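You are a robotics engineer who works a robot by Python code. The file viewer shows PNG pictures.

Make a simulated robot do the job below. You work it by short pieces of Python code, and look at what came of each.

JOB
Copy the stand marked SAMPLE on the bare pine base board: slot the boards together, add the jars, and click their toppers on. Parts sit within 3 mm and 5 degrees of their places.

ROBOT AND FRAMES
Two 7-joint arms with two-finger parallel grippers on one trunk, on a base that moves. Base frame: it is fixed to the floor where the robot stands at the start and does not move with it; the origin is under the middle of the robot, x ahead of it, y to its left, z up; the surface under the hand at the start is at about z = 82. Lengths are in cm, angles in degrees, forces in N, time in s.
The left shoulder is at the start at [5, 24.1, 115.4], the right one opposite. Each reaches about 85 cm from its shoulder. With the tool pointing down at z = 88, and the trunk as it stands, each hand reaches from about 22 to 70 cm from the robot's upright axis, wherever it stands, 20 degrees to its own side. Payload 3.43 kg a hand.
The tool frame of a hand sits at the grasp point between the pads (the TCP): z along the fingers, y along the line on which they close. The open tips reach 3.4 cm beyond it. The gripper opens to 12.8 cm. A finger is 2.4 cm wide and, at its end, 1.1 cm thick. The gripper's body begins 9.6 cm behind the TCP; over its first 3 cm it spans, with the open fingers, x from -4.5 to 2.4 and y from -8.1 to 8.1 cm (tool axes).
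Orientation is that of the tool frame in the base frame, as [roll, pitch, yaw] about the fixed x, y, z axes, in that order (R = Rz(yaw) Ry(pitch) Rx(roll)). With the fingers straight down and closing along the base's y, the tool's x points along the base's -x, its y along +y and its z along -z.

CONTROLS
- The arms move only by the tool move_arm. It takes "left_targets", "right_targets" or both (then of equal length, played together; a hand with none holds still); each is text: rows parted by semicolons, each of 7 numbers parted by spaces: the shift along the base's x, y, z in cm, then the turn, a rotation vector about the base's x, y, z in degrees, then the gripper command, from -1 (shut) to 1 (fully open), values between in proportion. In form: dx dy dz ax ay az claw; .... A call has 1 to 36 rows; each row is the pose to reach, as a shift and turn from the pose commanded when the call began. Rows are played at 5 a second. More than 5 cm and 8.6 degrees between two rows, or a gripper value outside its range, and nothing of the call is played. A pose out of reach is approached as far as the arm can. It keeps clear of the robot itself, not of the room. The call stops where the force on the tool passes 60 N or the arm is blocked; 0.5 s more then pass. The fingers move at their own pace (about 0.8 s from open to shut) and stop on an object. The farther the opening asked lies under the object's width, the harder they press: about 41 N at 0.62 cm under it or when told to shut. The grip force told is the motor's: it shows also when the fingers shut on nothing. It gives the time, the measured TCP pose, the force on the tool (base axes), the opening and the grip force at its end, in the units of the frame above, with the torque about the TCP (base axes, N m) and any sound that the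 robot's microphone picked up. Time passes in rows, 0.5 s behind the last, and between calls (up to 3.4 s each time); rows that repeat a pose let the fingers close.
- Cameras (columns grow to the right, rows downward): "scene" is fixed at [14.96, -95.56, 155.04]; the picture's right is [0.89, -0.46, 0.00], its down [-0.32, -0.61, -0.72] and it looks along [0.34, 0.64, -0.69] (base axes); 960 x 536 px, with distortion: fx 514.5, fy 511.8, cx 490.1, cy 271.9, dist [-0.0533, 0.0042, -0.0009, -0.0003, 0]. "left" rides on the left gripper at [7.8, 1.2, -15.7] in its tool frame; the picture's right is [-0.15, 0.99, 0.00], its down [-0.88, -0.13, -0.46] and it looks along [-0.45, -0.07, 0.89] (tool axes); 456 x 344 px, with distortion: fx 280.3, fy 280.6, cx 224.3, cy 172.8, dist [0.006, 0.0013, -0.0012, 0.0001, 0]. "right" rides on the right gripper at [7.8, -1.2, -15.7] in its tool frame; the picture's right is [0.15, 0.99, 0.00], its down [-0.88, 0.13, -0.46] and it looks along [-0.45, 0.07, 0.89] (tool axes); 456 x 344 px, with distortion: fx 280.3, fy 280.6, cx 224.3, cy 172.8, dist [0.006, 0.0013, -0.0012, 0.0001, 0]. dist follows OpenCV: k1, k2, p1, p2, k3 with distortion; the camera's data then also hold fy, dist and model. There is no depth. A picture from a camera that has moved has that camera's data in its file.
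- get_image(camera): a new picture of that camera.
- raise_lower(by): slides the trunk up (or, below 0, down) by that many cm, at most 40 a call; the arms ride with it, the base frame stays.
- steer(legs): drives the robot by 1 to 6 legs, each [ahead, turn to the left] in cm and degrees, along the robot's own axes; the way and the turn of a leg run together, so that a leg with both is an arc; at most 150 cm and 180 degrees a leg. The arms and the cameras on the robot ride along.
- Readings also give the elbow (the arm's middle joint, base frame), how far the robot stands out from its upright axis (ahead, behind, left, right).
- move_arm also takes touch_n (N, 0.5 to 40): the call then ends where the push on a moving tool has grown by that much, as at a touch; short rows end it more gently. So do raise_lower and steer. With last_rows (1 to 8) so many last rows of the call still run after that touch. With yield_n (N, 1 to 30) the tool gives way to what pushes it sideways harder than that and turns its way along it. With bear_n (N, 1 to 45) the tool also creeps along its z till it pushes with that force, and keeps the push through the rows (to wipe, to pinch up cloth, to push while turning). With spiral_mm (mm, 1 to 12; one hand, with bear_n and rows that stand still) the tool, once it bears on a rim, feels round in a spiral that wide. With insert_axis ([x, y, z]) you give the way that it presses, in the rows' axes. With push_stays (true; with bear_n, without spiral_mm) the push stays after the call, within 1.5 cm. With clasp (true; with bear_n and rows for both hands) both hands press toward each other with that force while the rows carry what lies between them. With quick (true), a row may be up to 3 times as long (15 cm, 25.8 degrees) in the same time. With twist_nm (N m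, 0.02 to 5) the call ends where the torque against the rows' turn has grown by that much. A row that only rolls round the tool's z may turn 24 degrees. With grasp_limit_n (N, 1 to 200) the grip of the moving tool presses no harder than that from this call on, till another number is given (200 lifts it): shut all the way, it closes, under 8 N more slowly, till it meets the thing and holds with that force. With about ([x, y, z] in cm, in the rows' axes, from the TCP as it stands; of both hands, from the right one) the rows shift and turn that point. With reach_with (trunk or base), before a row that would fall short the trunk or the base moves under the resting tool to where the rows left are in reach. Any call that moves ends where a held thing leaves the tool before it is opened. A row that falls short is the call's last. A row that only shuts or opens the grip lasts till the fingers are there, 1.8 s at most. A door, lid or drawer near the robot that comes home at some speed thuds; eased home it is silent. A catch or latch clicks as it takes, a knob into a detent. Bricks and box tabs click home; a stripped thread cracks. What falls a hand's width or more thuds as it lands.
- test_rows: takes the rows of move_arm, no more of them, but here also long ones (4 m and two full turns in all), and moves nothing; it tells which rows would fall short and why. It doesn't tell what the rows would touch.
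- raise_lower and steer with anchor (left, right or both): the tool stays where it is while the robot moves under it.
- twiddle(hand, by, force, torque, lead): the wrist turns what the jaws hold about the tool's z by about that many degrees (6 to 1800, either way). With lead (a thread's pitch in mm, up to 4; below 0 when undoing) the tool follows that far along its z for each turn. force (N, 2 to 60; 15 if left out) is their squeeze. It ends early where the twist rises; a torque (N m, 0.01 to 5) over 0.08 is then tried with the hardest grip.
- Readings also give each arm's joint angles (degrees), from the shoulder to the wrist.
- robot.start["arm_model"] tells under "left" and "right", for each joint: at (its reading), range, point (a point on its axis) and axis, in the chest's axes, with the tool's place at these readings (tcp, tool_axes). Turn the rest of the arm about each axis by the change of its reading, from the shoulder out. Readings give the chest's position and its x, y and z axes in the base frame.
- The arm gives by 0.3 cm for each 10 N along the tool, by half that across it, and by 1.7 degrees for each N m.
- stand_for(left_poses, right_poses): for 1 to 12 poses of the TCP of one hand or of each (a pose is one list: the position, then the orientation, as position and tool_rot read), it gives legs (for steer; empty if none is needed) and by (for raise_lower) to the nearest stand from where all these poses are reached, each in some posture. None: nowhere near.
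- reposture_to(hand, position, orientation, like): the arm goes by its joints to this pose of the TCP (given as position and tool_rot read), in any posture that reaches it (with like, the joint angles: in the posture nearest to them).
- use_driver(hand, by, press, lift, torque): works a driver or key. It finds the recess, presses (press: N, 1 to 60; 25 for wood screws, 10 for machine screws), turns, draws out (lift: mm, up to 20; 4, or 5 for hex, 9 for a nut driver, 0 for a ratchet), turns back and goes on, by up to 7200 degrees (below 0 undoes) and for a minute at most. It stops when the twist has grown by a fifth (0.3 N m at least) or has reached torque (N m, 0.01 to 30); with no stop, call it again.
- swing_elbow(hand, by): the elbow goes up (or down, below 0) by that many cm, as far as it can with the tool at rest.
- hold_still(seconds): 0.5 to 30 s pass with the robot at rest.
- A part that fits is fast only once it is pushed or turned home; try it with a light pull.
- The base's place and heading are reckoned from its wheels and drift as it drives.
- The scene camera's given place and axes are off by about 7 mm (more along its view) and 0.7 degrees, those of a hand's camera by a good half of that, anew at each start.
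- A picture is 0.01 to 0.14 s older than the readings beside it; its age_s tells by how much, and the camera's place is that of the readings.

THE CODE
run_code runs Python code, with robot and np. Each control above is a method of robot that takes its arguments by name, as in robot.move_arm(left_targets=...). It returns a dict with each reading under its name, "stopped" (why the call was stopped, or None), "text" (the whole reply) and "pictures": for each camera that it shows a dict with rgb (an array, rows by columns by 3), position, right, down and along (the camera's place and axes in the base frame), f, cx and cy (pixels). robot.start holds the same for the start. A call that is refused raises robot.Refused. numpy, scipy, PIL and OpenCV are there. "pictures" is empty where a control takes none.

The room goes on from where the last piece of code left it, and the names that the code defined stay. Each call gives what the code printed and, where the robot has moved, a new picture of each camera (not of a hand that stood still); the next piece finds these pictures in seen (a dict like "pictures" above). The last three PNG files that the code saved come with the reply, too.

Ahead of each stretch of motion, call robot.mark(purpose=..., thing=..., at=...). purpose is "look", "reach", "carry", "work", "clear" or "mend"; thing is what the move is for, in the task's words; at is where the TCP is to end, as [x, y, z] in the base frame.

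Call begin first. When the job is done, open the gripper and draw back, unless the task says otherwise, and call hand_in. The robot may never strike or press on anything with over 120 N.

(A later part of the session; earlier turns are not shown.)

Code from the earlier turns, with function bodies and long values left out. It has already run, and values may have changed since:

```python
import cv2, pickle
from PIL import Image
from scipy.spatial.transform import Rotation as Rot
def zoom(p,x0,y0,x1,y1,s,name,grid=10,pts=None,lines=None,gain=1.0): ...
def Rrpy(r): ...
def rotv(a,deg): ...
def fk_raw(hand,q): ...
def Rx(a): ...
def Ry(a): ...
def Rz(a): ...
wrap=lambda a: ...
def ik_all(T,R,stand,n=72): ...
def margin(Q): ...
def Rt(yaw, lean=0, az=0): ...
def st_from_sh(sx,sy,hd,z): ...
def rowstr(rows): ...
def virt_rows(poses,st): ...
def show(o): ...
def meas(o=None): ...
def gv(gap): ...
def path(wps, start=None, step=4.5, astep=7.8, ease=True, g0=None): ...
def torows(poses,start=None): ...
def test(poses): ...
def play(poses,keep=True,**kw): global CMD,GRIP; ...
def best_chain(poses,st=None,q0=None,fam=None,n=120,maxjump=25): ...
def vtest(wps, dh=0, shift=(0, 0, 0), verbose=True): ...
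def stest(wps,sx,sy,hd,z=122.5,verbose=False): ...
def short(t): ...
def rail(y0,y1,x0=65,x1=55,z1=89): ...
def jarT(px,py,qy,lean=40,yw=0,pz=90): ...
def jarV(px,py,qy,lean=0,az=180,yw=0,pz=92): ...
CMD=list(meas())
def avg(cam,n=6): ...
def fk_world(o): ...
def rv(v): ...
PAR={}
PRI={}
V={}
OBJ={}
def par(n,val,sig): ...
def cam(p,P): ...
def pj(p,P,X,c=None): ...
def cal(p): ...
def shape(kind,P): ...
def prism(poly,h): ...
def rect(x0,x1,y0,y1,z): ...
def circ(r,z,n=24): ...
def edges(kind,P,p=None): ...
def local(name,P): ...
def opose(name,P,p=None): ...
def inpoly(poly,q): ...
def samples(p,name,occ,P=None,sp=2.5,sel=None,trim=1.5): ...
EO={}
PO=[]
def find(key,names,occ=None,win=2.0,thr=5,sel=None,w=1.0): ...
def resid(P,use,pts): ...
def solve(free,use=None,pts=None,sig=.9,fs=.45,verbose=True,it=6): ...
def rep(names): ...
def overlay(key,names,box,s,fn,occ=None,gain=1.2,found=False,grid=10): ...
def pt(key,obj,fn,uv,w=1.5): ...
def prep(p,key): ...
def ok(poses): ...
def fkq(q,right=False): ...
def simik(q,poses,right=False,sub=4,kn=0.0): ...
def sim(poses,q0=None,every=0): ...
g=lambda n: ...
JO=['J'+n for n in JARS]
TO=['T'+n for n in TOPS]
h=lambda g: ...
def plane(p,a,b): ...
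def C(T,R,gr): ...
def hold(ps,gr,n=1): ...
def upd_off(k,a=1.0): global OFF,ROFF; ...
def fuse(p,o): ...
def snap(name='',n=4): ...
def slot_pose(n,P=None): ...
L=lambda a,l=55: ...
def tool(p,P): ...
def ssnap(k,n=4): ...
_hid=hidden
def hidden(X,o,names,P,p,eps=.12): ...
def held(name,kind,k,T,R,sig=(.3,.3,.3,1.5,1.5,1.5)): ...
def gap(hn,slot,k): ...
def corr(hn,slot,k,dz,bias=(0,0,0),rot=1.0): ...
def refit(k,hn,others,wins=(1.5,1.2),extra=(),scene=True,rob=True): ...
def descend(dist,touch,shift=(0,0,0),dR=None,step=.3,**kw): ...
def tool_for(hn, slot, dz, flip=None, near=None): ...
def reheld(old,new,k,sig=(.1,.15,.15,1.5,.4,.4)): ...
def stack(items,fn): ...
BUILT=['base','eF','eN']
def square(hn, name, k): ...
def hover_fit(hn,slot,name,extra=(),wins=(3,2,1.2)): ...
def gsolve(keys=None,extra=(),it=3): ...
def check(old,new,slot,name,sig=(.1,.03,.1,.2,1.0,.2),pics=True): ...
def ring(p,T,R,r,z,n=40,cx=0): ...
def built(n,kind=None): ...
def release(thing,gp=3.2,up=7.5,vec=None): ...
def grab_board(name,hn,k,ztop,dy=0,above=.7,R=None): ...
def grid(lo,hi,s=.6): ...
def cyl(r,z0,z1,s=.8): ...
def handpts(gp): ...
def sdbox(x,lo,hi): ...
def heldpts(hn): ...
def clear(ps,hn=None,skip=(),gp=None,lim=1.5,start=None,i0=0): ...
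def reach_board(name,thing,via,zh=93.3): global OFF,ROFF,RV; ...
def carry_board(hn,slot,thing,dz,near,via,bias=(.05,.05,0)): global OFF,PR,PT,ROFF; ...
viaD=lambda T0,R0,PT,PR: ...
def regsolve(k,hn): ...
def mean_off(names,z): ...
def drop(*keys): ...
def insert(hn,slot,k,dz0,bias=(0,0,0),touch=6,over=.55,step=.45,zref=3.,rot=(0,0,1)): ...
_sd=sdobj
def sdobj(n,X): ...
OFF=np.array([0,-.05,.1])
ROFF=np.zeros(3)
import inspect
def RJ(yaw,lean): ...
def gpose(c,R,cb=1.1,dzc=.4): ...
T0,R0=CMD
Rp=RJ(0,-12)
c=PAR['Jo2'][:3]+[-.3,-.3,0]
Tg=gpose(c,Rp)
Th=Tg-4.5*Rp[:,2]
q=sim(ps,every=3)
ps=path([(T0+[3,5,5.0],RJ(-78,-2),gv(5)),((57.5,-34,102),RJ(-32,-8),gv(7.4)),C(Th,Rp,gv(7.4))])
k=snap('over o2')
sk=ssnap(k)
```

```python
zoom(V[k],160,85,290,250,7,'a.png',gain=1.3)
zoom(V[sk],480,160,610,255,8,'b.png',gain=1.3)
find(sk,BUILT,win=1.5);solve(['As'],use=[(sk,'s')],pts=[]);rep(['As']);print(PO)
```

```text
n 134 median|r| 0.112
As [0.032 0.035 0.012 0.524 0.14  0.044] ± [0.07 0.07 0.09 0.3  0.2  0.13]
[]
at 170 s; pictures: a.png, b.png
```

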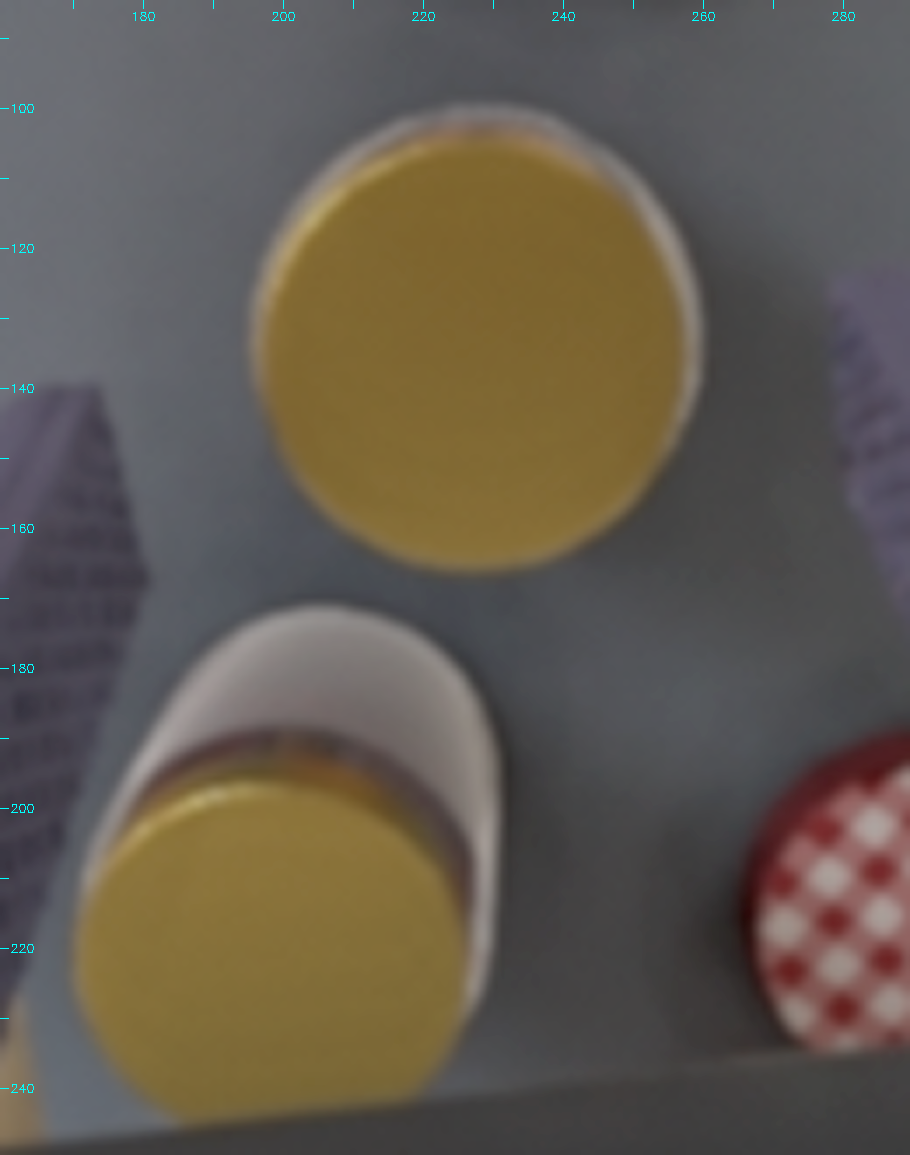

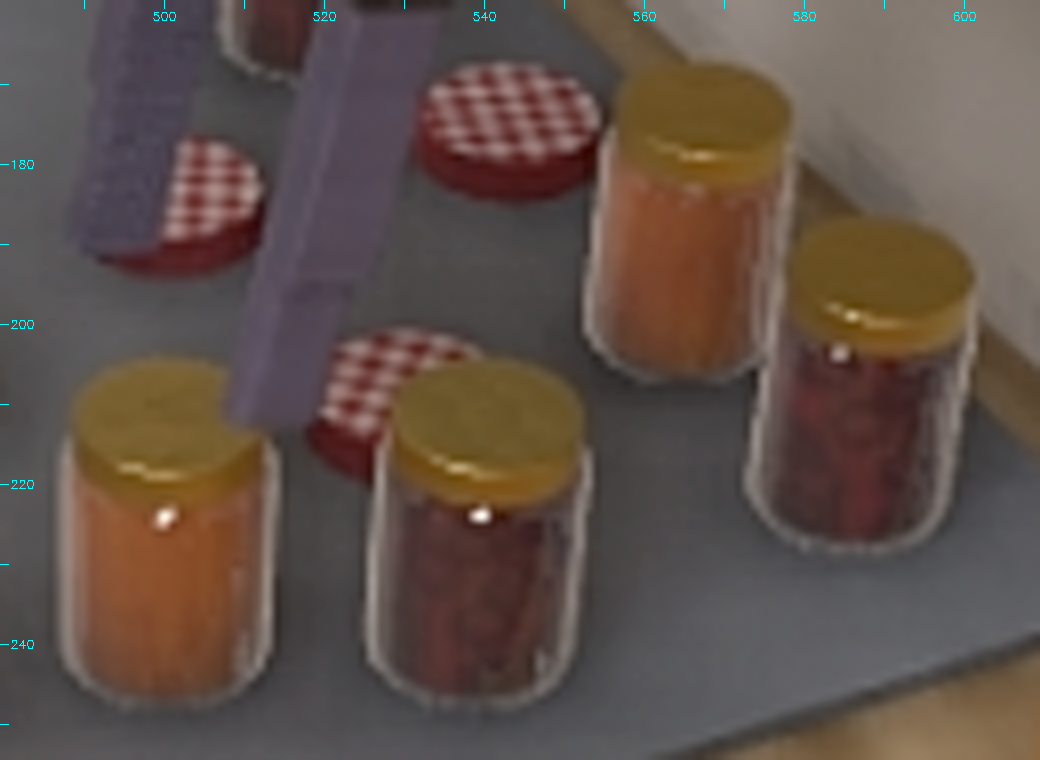

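```python
par('lr',2.58,.1);par('lh',1.15,.2);par('jr',2.88,.15);par('th',1.5,.2);par('tr',2.79,.08);par('js',1.9,.01)
_edges0=globals().get('_edges0',edges);_hid0=globals().get('_hid0',_hid)
def edges(kind,P,p=None):
    g=lambda n:P[n][0]
    if kind=='lid': return np.concatenate([circ(g('lr'),-.06),circ(g('lr'),-g('lh'))])
    if kind=='top': return np.concatenate([circ(g('tr'),0),circ(g('tr'),-g('th'))])
    return _edges0(kind,P,p)
def _hid(X,o,names,P,p,eps=.12):
    rn=[n for n in names if OBJ[n]['kind'] in('top','lid')];H=_hid0(X,o,[n for n in names if n not in rn],P,p,eps)
    D=o-X;D=D/np.linalg.norm(D,axis=1)[:,None];g=lambda n:P[n][0]
    for n in rn:
        T,R=opose(n,P,p);x=(X-T)@R;d=D@R
        for r,za,zb in([(g('tr')-.03,-.02,-g('th'))] if OBJ[n]['kind']=='top' else [(g('lr')-.03,-.08,-g('lh')),(g('jr'),-g('js'),-OBJ[n].get('h',8))]):
            A=d[:,0]**2+d[:,1]**2;B=x[:,0]*d[:,0]+x[:,1]*d[:,1];C_=x[:,0]**2+x[:,1]**2-r*r;Q=B*B-A*C_;s=np.sqrt(np.maximum(Q,0))
            z0=(zb-x[:,2])/d[:,2];z1=(za-x[:,2])/d[:,2]
            H|=(Q>0)&(np.minimum((-B+s)/A,np.maximum(z0,z1))-np.maximum(np.maximum((-B-s)/A,np.minimum(z0,z1)),0)>eps)
    return H
def rfind(key,names,occ,win=2.,thr=5,w=1.):
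    # round parts: lids by their yellowness and only on their outline; toppers on their outline and top rim
    p=V[key];g0=p['g']
    for n in names:
        T,R=opose(n,PAR,p);c=R.T@(cam(p,PAR)[0]-T);a=(np.arange(24)+.5)*2*np.pi/24;lid=OBJ[n]['kind']=='lid'
        fac=(np.cos(a)*c[0]+np.sin(a)*c[1]-2.6)/np.linalg.norm(c)
        if lid:
            sel=[i for i in range(24) if fac[i]<.03]+[24+i for i in range(24) if fac[i]>=.03 and (p['hand'] or 'o' not in OBJ[n].get('col',n[1]))]
            y=(g0[...,0]*.3+g0[...,1]*.7-g0[...,2]);p['g']=np.stack([y,0*y,0*y],-1)*1.3
        else: sel=list(range(24))+[24+i for i in range(24) if fac[i]>=.1]
        try: find(key,[n],occ=occ,win=win,thr=thr,sel=sel,w=w)
        finally: p['g']=g0
RO=JO+TO
for n in JO: PRI[n]=(np.r_[PAR[n][:2],90.5,0,0,0],np.array([1,1,.5,.01,.01,.01]))
for win in(4,3,2,1.3):
    for key in(k,sk,'s46'): rfind(key,RO,RO,win=win if key==k else min(win,2.))
    use=[u for u in EO if u[1] in RO and u[0] in(k,sk,'s46')]
    solve(RO+(['lr','lh','th','tr'] if win<2.5 else []),use=use,it=4)
rep(RO+['lr','lh','th','tr'])
overlay(k,RO,(150,0,456,250),4,'a.png',found=True);overlay(sk,RO,(400,125,610,265),6,'b.png',found=True)
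```

```text
n 1010 median|r| 0.199
n 1108 median|r| 0.179
n 1103 median|r| 0.135
n 1100 median|r| 0.13
Jo1 [45.03  -6.711 90.708  0.    -0.    -0.   ] ± [0.19 0.58 0.4  0.01 0.01 0.01]
Jo2 [ 57.113 -19.842  90.94    0.     -0.      0.   ] ± [0.02 0.02 0.06 0.01 0.01 0.01]
Jo3 [ 77.925 -13.256  90.662   0.     -0.      0.   ] ± [0.4  0.52 0.38 0.01 0.01 0.01]
Jd1 [75.725  5.832 90.5    0.     0.     0.   ] ± [1.   1.   0.5  0.01 0.01 0.01]
Jd2 [ 64.489 -23.502  90.916   0.     -0.     -0.   ] ± [0.04 0.03 0.06 0.01 0.01 0.01]
Jd3 [ 77.805 -22.213  90.623   0.     -0.      0.   ] ± [0.39 0.45 0.39 0.01 0.01 0.01]
Ty1 [51.35   1.749 84.359 -0.     0.     0.   ] ± [0.03 0.05 0.06 0.01 0.01 0.01]
Ty2 [55.    -6.67  84.399 -0.    -0.     0.   ] ± [0.02 0.03 0.05 0.01 0.01 0.01]
Ty3 [ 49.086 -17.419  84.394  -0.      0.      0.   ] ± [0.02 0.02 0.03 0.01 0.01 0.01]
Tr1 [66.922 -1.575 84.385 -0.     0.     0.   ] ± [0.04 0.05 0.07 0.01 0.01 0.01]
Tr2 [78.758 -2.129 84.021  0.    -0.     0.   ] ± [0.33 0.49 0.37 0.01 0.01 0.01]
Tr3 [ 68.503 -13.438  83.948  -0.     -0.     -0.   ] ± [0.07 0.06 0.09 0.01 0.01 0.01]
lr=2.532±0.01 lh=1.071±0.08 th=1.597±0.03 tr=2.806±0.01
at 170 s; pictures: a.png, b.png
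```

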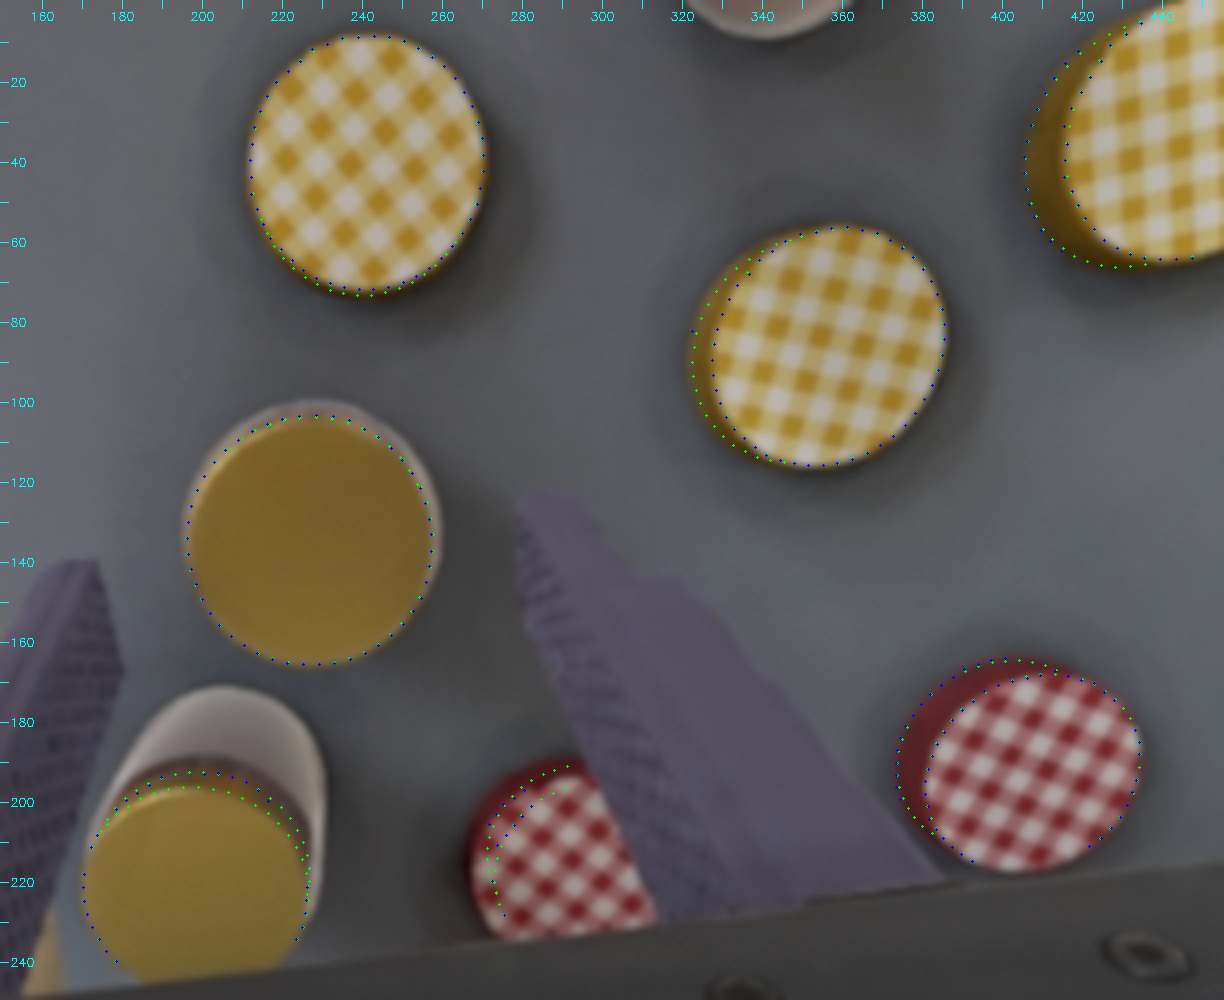

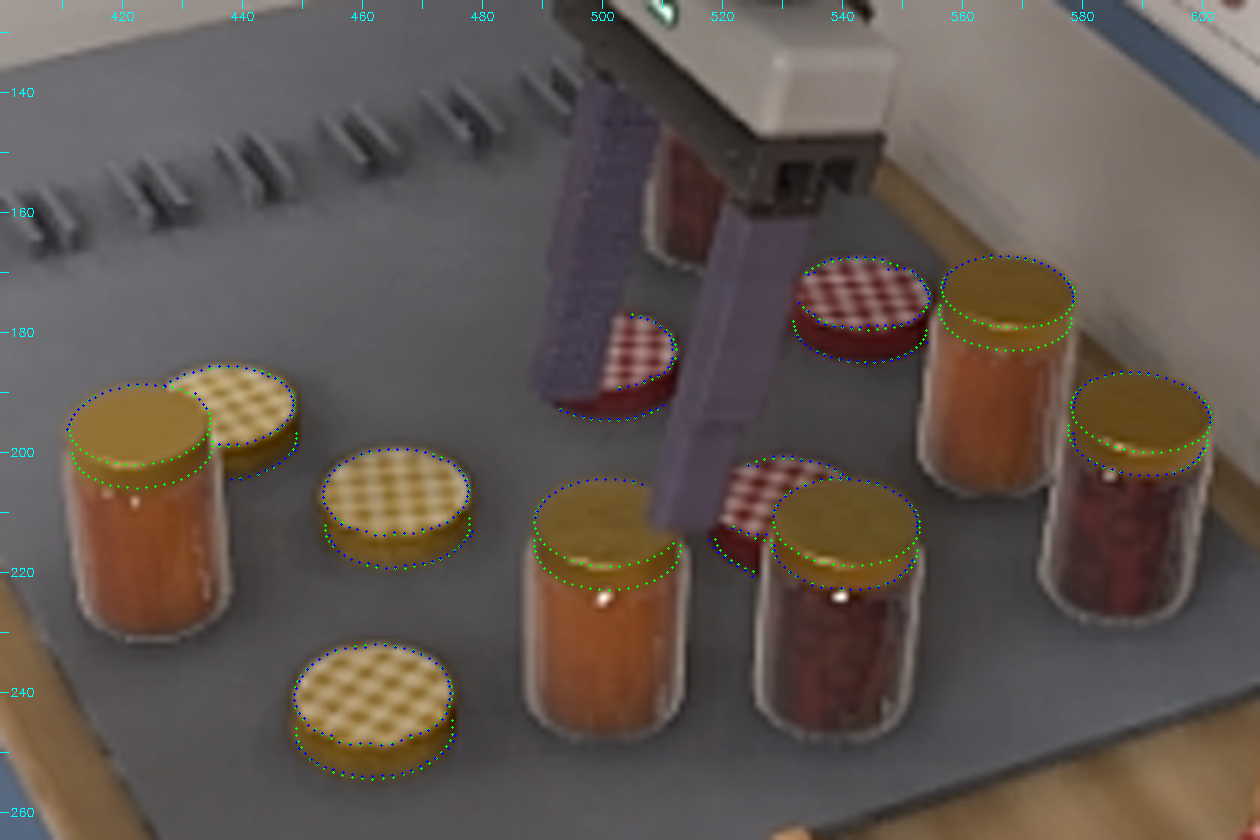

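```python
def setz(n,z):
    c=cam(V[sk],PAR)[0];PAR[n][:3]=c+(PAR[n][:3]-c)*(z-c[2])/(PAR[n][2]-c[2]);PRI[n]=(np.r_[PAR[n][:3],0,0,0],np.array([1,1,.03,.01,.01,.01]))
for n in ['Jo1','Jo3','Jd1','Jd3']: setz(n,90.93)
for n in ['Tr2','Tr3']: setz(n,84.39)
for n in ['Jo2','Jd2']: PRI[n]=(np.r_[PAR[n][:2],90.93,0,0,0],np.array([1,1,.03,.01,.01,.01]))
for n in ['Ty1','Ty2','Ty3','Tr1']: PRI[n]=(np.r_[PAR[n][:2],84.39,0,0,0],np.array([1,1,.03,.01,.01,.01]))
p=dict(V['s46']);p.pop('twin');p['key']='s46x';V['s46x']=p
for win in(2.5,2,1.3):
    for key in(k,sk): rfind(key,RO,RO,win=win)
    rfind('s46x',['Jd1','Tr1','Jo2'],RO,win=win)
    use=[u for u in EO if u[1] in RO and u[0] in(k,sk,'s46x')]
    solve(RO+['lr','lh','th','tr'],use=use,it=4)
rep(RO+['lr','lh','th','tr'])
def drawrev(key,n,prof,box,s,fn,T=None):
    p=V[key];x0,y0,x1,y1=box;zoom(p,x0,y0,x1,y1,s,fn,gain=1.4);im=np.array(Image.open(fn));a=np.linspace(0,2*np.pi,60)
    for nn in n:
      T,R=opose(nn,PAR,p)
      for (r,z),col in zip(prof,[(0,255,0),(255,0,0),(0,0,255),(0,255,255)]):
        for q in pj(p,PAR,np.c_[r*np.cos(a),r*np.sin(a),0*a+z]@R.T+T,cam(p,PAR)): cv2.circle(im,(int(round((q[0]-x0+.5)*s-.5)),int(round((q[1]-y0+.5)*s-.5))),1,col,-1)
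    Image.fromarray(im).save(fn)
prof=[(2.88,-1.8),(2.88,-7.5),(2.4,-8.13)]
drawrev(k,['Jo2','Jd2'],prof,(160,85,290,250),7,'a.png');drawrev(sk,['Jo2','Jd2','Jd3'],prof,(480,180,610,255),9,'b.png')
```

```text
n 889 median|r| 0.137
n 893 median|r| 0.137
n 884 median|r| 0.131
Jo1 [44.912 -7.028 90.93  -0.    -0.    -0.   ] ± [0.11 0.11 0.03 0.01 0.01 0.01]
Jo2 [ 57.114 -19.842  90.934   0.     -0.      0.   ] ± [0.02 0.02 0.03 0.01 0.01 0.01]
Jo3 [ 77.665 -13.601  90.93    0.     -0.      0.   ] ± [0.14 0.16 0.03 0.01 0.01 0.01]
Jd1 [75.937  5.848 90.932  0.    -0.    -0.   ] ± [0.12 0.13 0.03 0.01 0.01 0.01]
Jd2 [ 64.484 -23.5    90.93    0.     -0.     -0.   ] ± [0.04 0.03 0.03 0.01 0.01 0.01]
Jd3 [ 77.519 -22.542  90.93    0.      0.      0.   ] ± [0.1  0.11 0.03 0.01 0.01 0.01]
Ty1 [51.353  1.727 84.389 -0.     0.    -0.   ] ± [0.03 0.03 0.03 0.01 0.01 0.01]
Ty2 [55.002 -6.67  84.394 -0.    -0.     0.   ] ± [0.02 0.02 0.03 0.01 0.01 0.01]
Ty3 [ 49.085 -17.418  84.393  -0.      0.      0.   ] ± [0.02 0.02 0.02 0.01 0.01 0.01]
Tr1 [66.919 -1.579 84.392 -0.     0.    -0.   ] ± [0.03 0.03 0.03 0.01 0.01 0.01]
Tr2 [78.434 -2.575 84.39  -0.     0.     0.   ] ± [0.08 0.09 0.03 0.01 0.01 0.01]
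Tr3 [ 68.089 -14.064  84.396  -0.      0.      0.   ] ± [0.04 0.04 0.03 0.01 0.01 0.01]
lr=2.531±0.01 lh=1.087±0.06 th=1.608±0.04 tr=2.807±0.01
at 170 s; pictures: a.png, b.png
```

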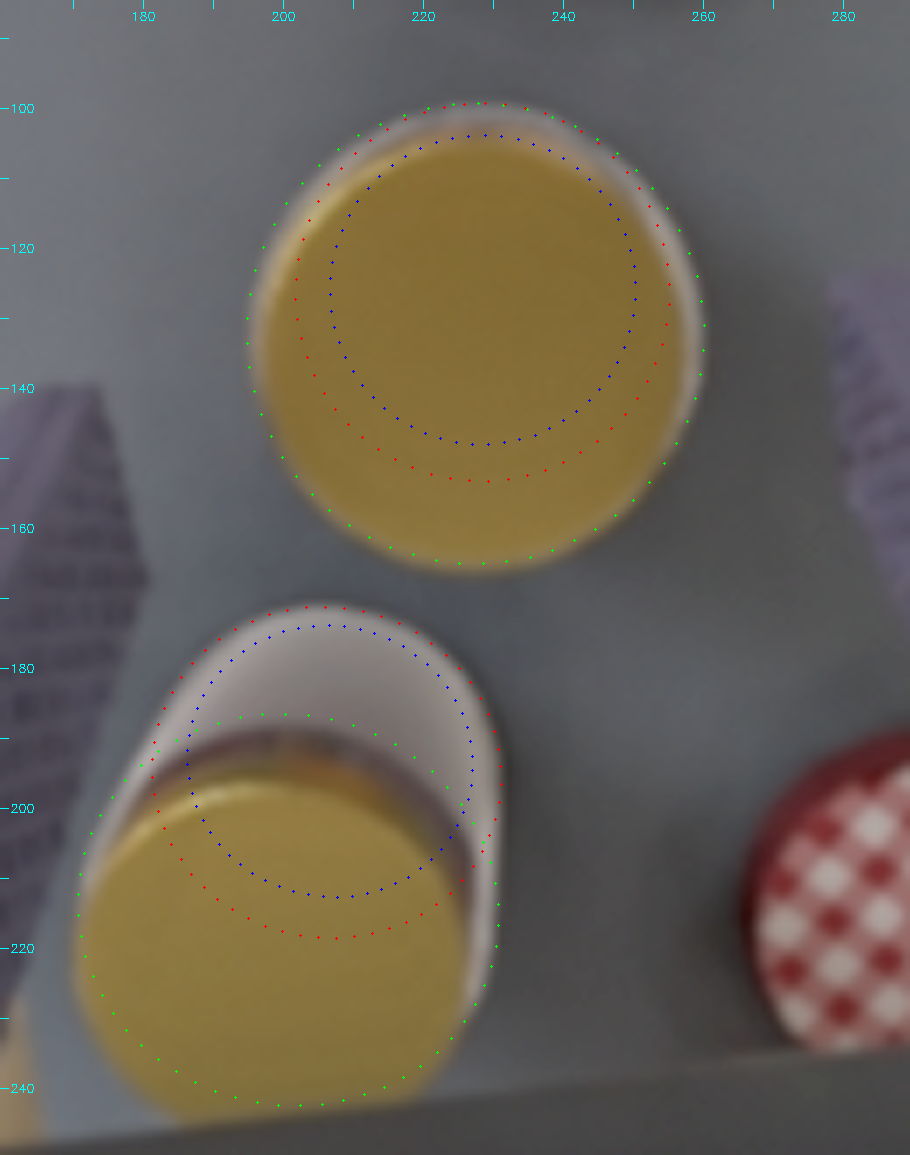

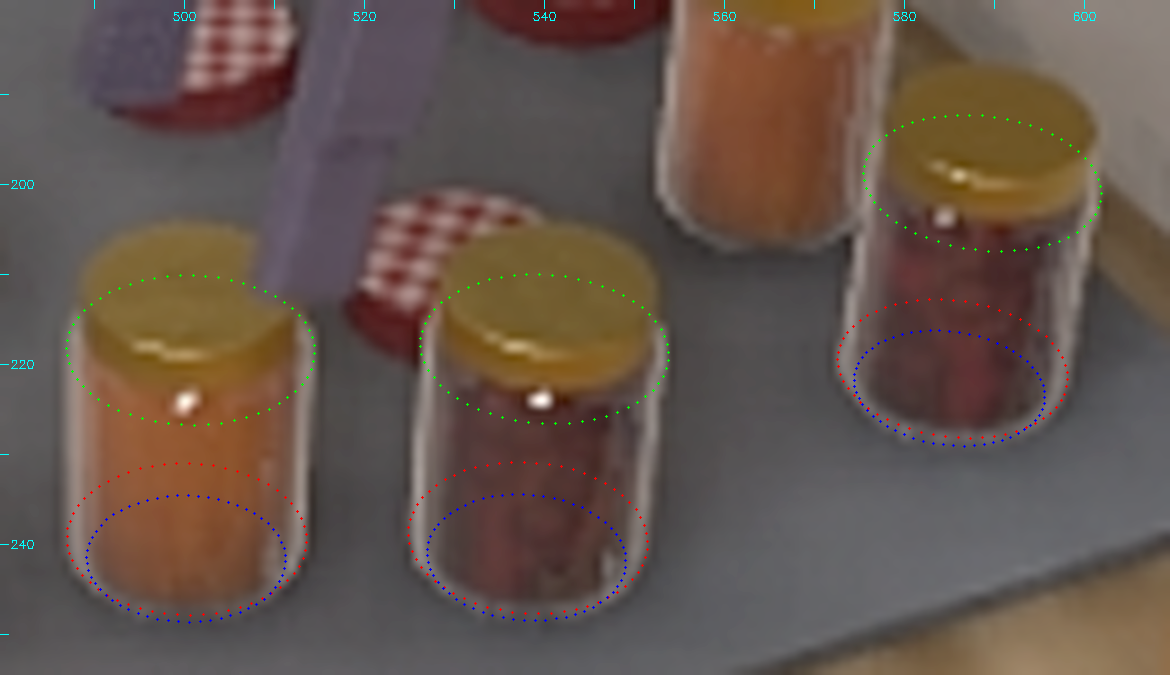

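```python
PAR['jr'][:]=2.88;PAR['jh'][:]=8.13
for n in JO: OBJ[n]['h']=8.13
for n in TO: OBJ[n]['h']=1.6
_sd1=globals().get('_sd1',_sd)
def sdcyl(x,r,za,zb):
    q=np.c_[np.hypot(x[:,0],x[:,1])-r,np.maximum(x[:,2]-za,zb-x[:,2])];return np.linalg.norm(np.maximum(q,0),axis=1)+np.minimum(q.max(1),0)
def _sd(n,X):
    if n in OBJ and OBJ[n]['kind'] in('lid','top'):
        T,R=opose(n,PAR);x=(X-T)@R
        return sdcyl(x,2.81,0,-1.6) if OBJ[n]['kind']=='top' else np.minimum(sdcyl(x,2.54,0,-1.5),sdcyl(x,2.88,-1.5,-8.13))
    if n=='table': return sdbox(X,[36.5,-81,70],[88,36,82.8])
    return _sd1(n,X)
def inhand(hn):
    o=OBJ[hn];q=PAR[hn];return o['T0']+o['R0']@q[:3],o['R0']@rv([q[3],q[4],0])@rv([0,0,q[5]])
_hp1=globals().get('_hp1',heldpts)
def heldpts(hn):
    k=OBJ[hn]['kind']
    if k not in('top','lid'): return _hp1(hn)
    t,r=inhand(hn);a=np.linspace(0,2*np.pi,36,endpoint=False)
    pr=[(2.81,z) for z in(0,-.8,-1.6)]+[(1.5,-1.6)] if k=='top' else [(2.54,0),(2.54,-1)]+[(2.88,z) for z in np.linspace(-1.8,-8.13,10)]+[(1.5,-8.13)]
    return np.vstack([np.c_[q*np.cos(a),q*np.sin(a),0*a+z] for q,z in pr])@r.T+t
def wp(hn,c,R,gr=-1): return C(np.array(c,float)-R@inhand(hn)[0],R,gr)
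def cell(slot):
    T,R=slot_pose(slot);b=PAR['base'];j=int(slot[2]);ys=['eF','dF','dN','eN'][j:j+2];xs=['k','r'+slot[1]]
    d=np.zeros(3)
    for ax,ns in((0,xs),(1,ys)):
        for n in ns:
            Tn,Rn=opose(n,PAR);T0,R0=slot_pose(n);u=(T-T0)@R0[:,0];pn=Tn+Rn@[u,0,5];p0=T0+R0@[u,0,5];d+=R[:,ax]*((pn-p0)@R[:,ax])/2
    return T-R[:,2]*(PAR['tz'][0]-8.13),d
for s in['tF0','tF1','tF2','tB0','tB1','tB2']: print(s,[x.round(3) for x in cell(s)])
def grasp(n,R,thing,k,cb=.95,dzc=.4,gp=6.6,lo=4.6,hi=5.2):
    upd_off(k);Tg=gpose(PAR[n][:3],R,cb,dzc);ps=path([C(Tg,R,gv(gp))],step=2.5);ps+=hold(ps[-1],-1)
    r=clear(ps[:-1],lim=.6);assert all(v[0]>.1 for v in r.values())
    robot.mark(purpose='reach',thing=thing,at=Tg.tolist());o=play(ps)
    return lo<o['left_finger_gap']<hi and o['stopped'] is None
print(grasp('Jo2',Rp,'orange jar',k))
k=snap('o2 gripped');sk=ssnap(k)
overlay(k,['Jo2'],(130,60,330,250),5,'a.png');overlay(sk,['Jo2'],(470,170,560,255),9,'b.png')
```

```text
tF0 [array([ 44.914, -65.002,  91.929]), array([ 0.095, -0.02 ,  0.   ])]
tF1 [array([ 45.096, -57.724,  91.929]), array([ 0.095, -0.072,  0.   ])]
tF2 [array([ 45.278, -50.446,  91.929]), array([ 0.097, -0.047,  0.   ])]
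tB0 [array([ 52.174, -65.184,  91.93 ]), array([ 0.096, -0.025,  0.   ])]
tB1 [array([ 52.357, -57.906,  91.929]), array([ 0.104, -0.061,  0.   ])]
tB2 [array([ 52.539, -50.628,  91.929]), array([ 0.113, -0.031,  0.   ])]
CLEAR 3 {}
t: 172.4 | stopped: None | position: [57.83, -19.84, 93.61] | tool_rot: [179.6, -11.7, 179.9] | ft_force: [0.5, 3.0, 5.2] | moment: [0.09, -0.06, 0.02] | finger_gap: 5.08 | finger_force: 40.7 | joint angles: [73.6, 82.7, -82.7, 111.1, 95.3, -87.8, 63.7] | elbow: [48.11, 6.12, 120.29] | robot x, y, heading: [7.49, -31.47, -36.2] | chest position: [7.17, -31.59, 122.13]
   left joints allow a turn about the tool's z of : [230.0, -100.0]
   meas-target [ 0.07 -0.    0.27] [ 0.52 -0.16 -0.34]
True
pic 48 o2 gripped est-cmd [-0.    0.05  0.21] [ 0.5  -0.14 -0.35]
at 172 s; pictures: scene, left, a.png, b.png
```

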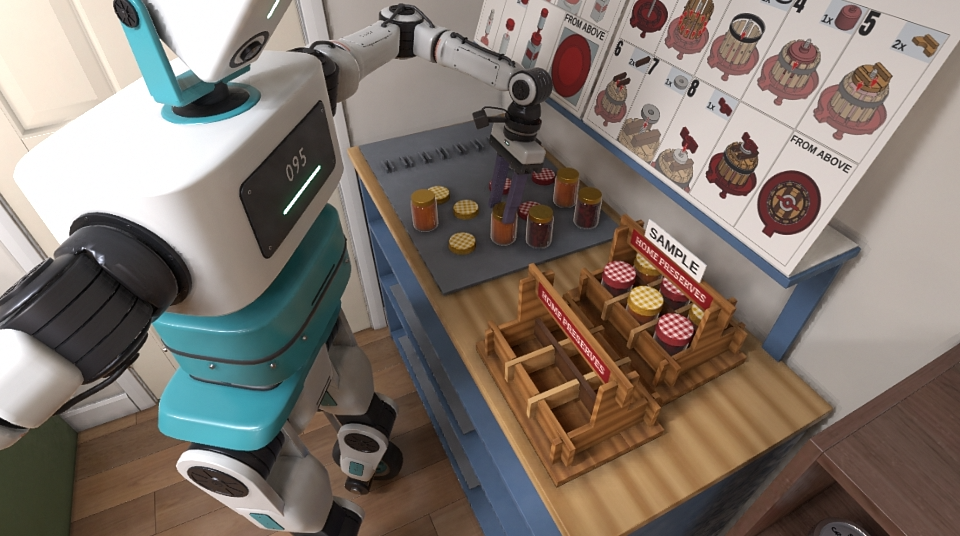

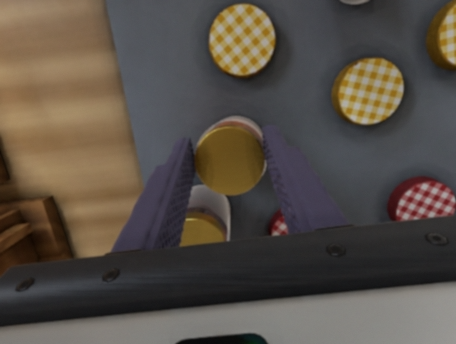

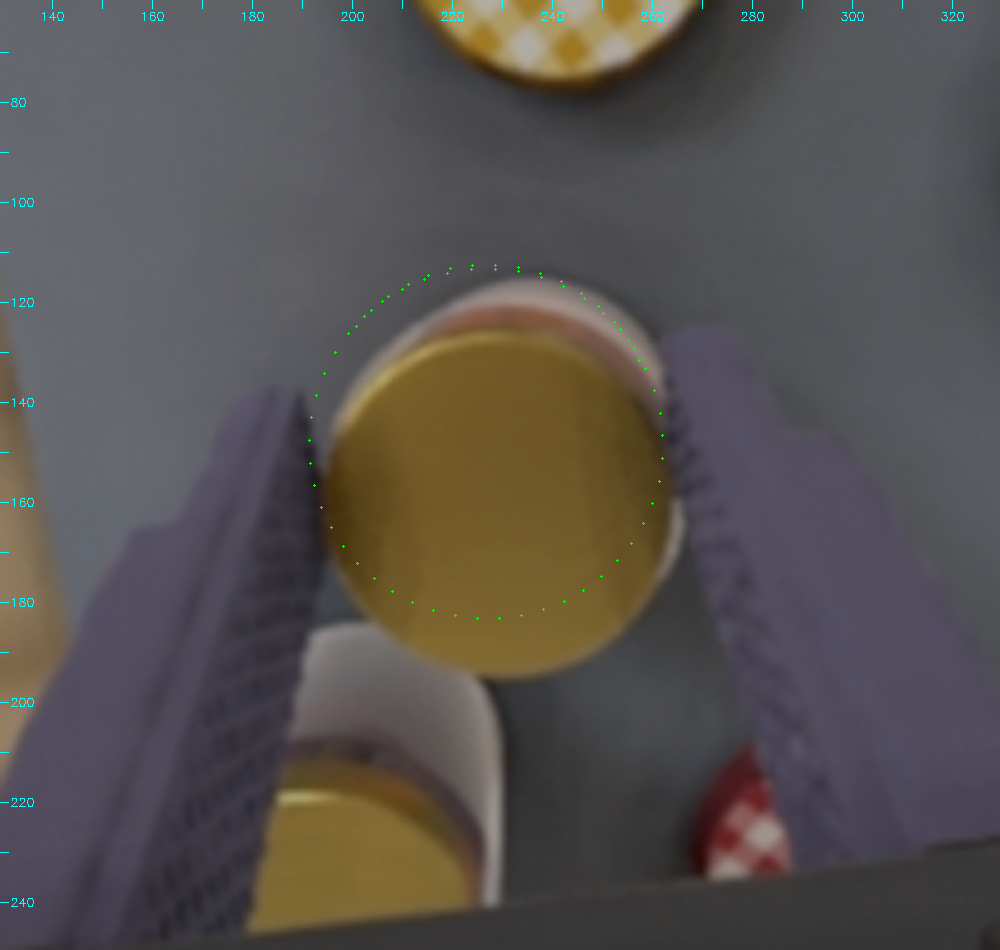

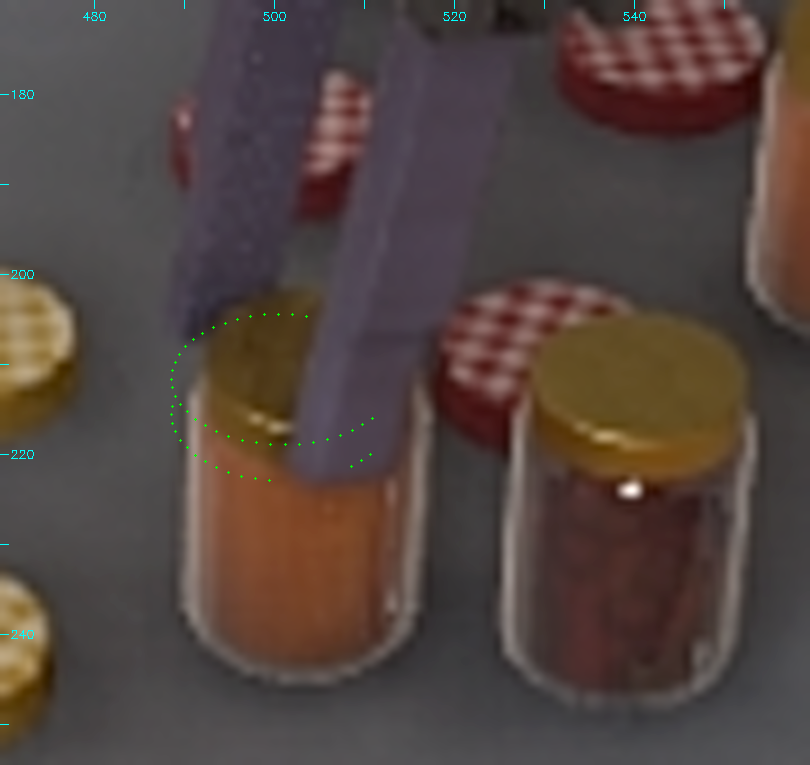

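```python
NA=72
def edges(kind,P,p=None):
    g=lambda n:P[n][0]
    if kind=='lid':
        a=np.arange(NA)*2*np.pi/NA;zs=np.linspace(-2.1,-7.3,6);r=g('jr')
        L_=[[[r*np.cos(b),r*np.sin(b),z0],[r*np.cos(b),r*np.sin(b),z1]] for b in a for z0,z1 in zip(zs,zs[1:])]
        return np.concatenate([circ(g('lr'),-.06),circ(g('lr'),-g('lh')),circ(r-.03,-7.55),circ(2.5,-8.1),L_])
    if kind=='top': return np.concatenate([circ(g('tr'),0),circ(g('tr'),-g('th'))])
    return _edges0(kind,P,p)
src=inspect.getsource(_hid).replace("(g('jr'),-g('js'),-OBJ[n].get('h',8))","(g('jr')-.08,-g('js'),-7.4)");exec(src)
def rfind(key,names,occ,win=2.,thr=5,w=1.,body=False):
    p=V[key];g0=p['g']
    for n in names:
        T,R=opose(n,PAR,p);c=R.T@(cam(p,PAR)[0]-T);a=(np.arange(24)+.5)*2*np.pi/24;lid=OBJ[n]['kind']=='lid'
        fac=(np.cos(a)*c[0]+np.sin(a)*c[1]-2.6)/np.linalg.norm(c);eb=None
        if lid and body and np.hypot(*c[:2])>3.5:
            b=np.arctan2(c[1],c[0]);d=np.arccos(2.88/np.hypot(*c[:2]));ia=[int(round((b+s*d)/2/np.pi*NA))%NA for s in(-1,1)]
            el=np.degrees(np.arctan2(c[2]+8,np.hypot(*c[:2])));sel=[96+i*5+j for i in ia for j in range(5)]
            sel+=[48+i for i in range(24) if fac[i]>.02 and (el>60 or fac[i]<.25)]+[72+i for i in range(24) if el<60 and fac[i]>.55]
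            y=g0.min(2);p['g']=np.stack([y,0*y,0*y],-1)*1.3
            try: find(key,[n],occ=occ,win=win,thr=thr,sel=sel,w=w*.7)
            finally: p['g']=g0
            eb=EO.get((key,n))
        if lid:
            sel=[i for i in range(24) if fac[i]<.03]+[24+i for i in range(24) if fac[i]>=.03 and (p['hand'] or 'o' not in OBJ[n].get('col',n[1]))]
            y=(g0[...,0]*.3+g0[...,1]*.7-g0[...,2]);p['g']=np.stack([y,0*y,0*y],-1)*1.3
        else: sel=list(range(24))+[24+i for i in range(24) if fac[i]>=.1]
        try: find(key,[n],occ=occ,win=win,thr=thr,sel=sel,w=w)
        finally: p['g']=g0
        if eb is not None: EO[(key,n)]={q:np.concatenate([eb[q],EO[(key,n)][q]]) for q in eb} if (key,n) in EO else eb
def showfit(key,names,box,s,fn,gain=1.3):
    p=V[key];x0,y0,x1,y1=box;zoom(p,x0,y0,x1,y1,s,fn,gain=gain);im=np.array(Image.open(fn));f=lambda q:(int(round((q[0]-x0+.5)*s-.5)),int(round((q[1]-y0+.5)*s-.5)))
    for n in names:
        if (key,n) not in EO: continue
        o=EO[(key,n)];E=edges(OBJ[n]['kind'],PAR,p);T,R=opose(n,PAR,p);X=(E[o['I'],0]+(E[o['I'],1]-E[o['I'],0])*o['t'][:,None])@R.T+T
        for q in o['uv']: cv2.circle(im,f(q),2,(0,0,255),-1)
        for q in pj(p,PAR,X,cam(p,PAR)): cv2.circle(im,f(q),1,(0,255,0),-1)
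    Image.fromarray(im).save(fn)
def rfit(n,keys,occ,wins=(3,2,1.3),body=True,extra=()):
    for win in wins:
        for key in keys: rfind(key,[n],occ,win=win if V[key]['hand'] else min(win,2.),body=body)
        solve([n]+list(extra),use=[(key,n) for key in keys],it=4,verbose=win==wins[-1])
    rep([n]+list(extra))
# check the model on the untouched neighbour, tilt free
par('Jt',PAR['Jd2'],[1,1,.5,5,5,.01]);OBJ['Jt']=dict(kind='lid',mode='w',pose='Jt',h=8.13,col='d');rfit('Jt',['47','s47','s48'],['Jt'])
par('Jo2g',[57.9,-19.7,90.9,3,3,0],[1,1,.5,8,8,.01]);OBJ['Jo2g']=dict(kind='lid',mode='w',pose='Jo2g',h=8.13,col='o')
rfit('Jo2g',[k,sk],['Jo2g'],wins=(5,4,3,2,1.3))
T,R=tool(V[k],PAR);print('in tool',R.T@(PAR['Jo2g'][:3]-T),T)
showfit(k,['Jo2g'],(160,90,300,220),6,'a.png');showfit(sk,['Jo2g','Jt'],(470,170,560,255),9,'b.png')
```

```text
n 210 median|r| 0.116
Jt [ 64.48  -23.5    90.932  -0.024  -0.117  -0.   ] ± [0.04 0.03 0.04 0.41 0.46 0.01]
n 102 median|r| 0.121
Jo2g [ 57.953 -19.815  91.093   4.851  -1.517   0.   ] ± [0.03 0.03 0.08 0.72 0.39 0.01]
in tool [-0.689 -0.044  2.365] [ 57.759 -19.786  93.549]
at 172 s; pictures: a.png, b.png
```

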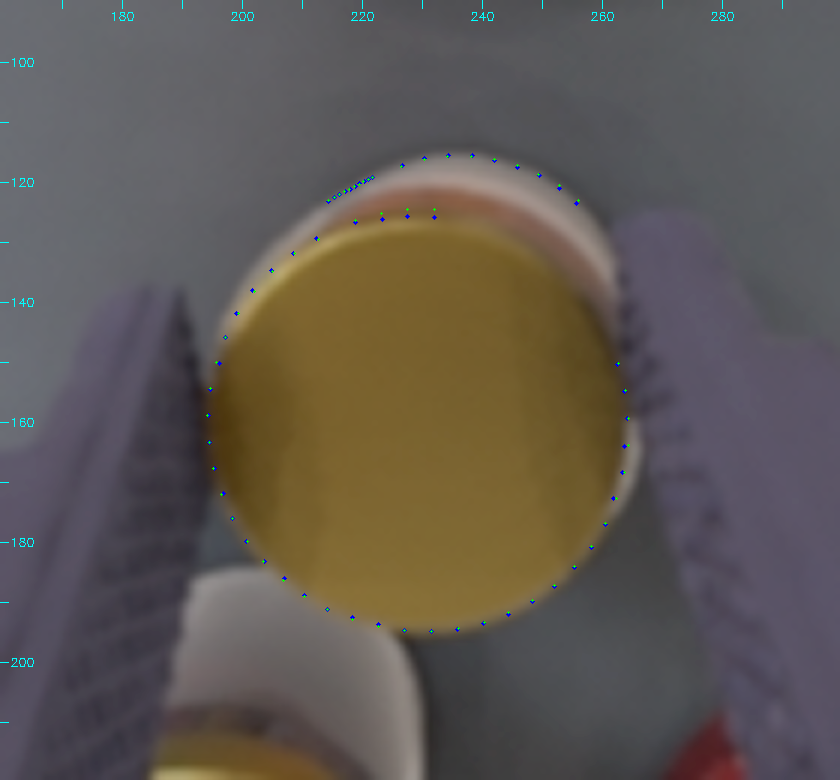

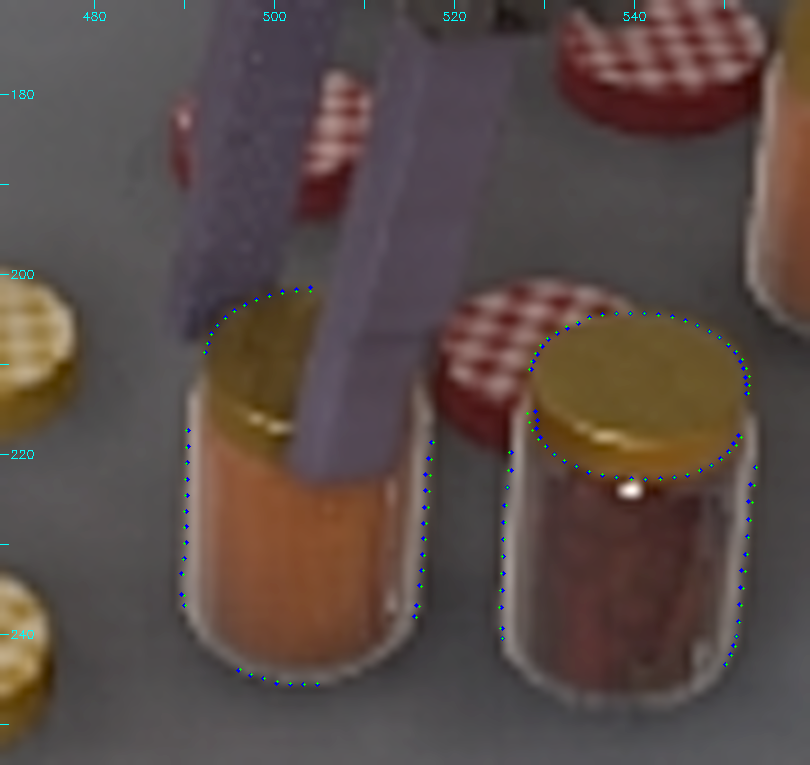

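```python
held('Hj','lid',k,*opose('Jo2g',PAR),sig=(.4,.2,.3,5,5,.01));OBJ['Hj'].update(h=8.13,col='o')
T0,R0=CMD;ps=[(T0+[0,0,z],R0,-1) for z in(.5,1.0,1.4)]
robot.mark(purpose='carry',thing='orange jar',at=ps[-1][0].tolist());play(ps)
k=snap('o2 lifted');sk=ssnap(k)
rfit('Hj',[k,sk],['Hj'],wins=(5,4,3,2,1.3))
T,R=opose('Hj',PAR,V[k]);print(T,Rot.from_matrix(R).as_rotvec(degrees=True),inhand('Hj')[0])
showfit(k,['Hj'],(160,90,300,220),6,'a.png');showfit(sk,['Hj'],(470,170,560,255),9,'b.png')
```

```text
t: 173.4 | stopped: None | position: [57.75, -19.96, 94.71] | tool_rot: [179.9, -12.0, 179.9] | ft_force: [-0.9, 0.5, -3.0] | moment: [-0.01, 0.04, 0.01] | finger_gap: 5.08 | finger_force: 41.0 | joint angles: [74.5, 82.9, -81.5, 111.5, 96.5, -89.6, 64.0] | elbow: [48.0, 6.07, 121.06] | robot x, y, heading: [7.49, -31.47, -36.2] | chest position: [7.22, -31.6, 122.12]
   left joints allow a turn about the tool's z of : [230.0, -100.0]
   meas-target [-0.01 -0.12 -0.03] [ 0.22  0.14 -0.28]
pic 49 o2 lifted est-cmd [-0.07 -0.06 -0.06] [ 0.23  0.13 -0.34]
n 102 median|r| 0.123
Hj [ 0.001 -0.007 -0.009 -0.143 -0.06   0.   ] ± [0.03 0.03 0.07 0.69 0.38 0.01]
[ 57.876 -19.942  92.219] [ 4.443 -1.313  0.004] [-0.692 -0.051  2.374]
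at 173 s; pictures: scene, left, a.png, b.png
```

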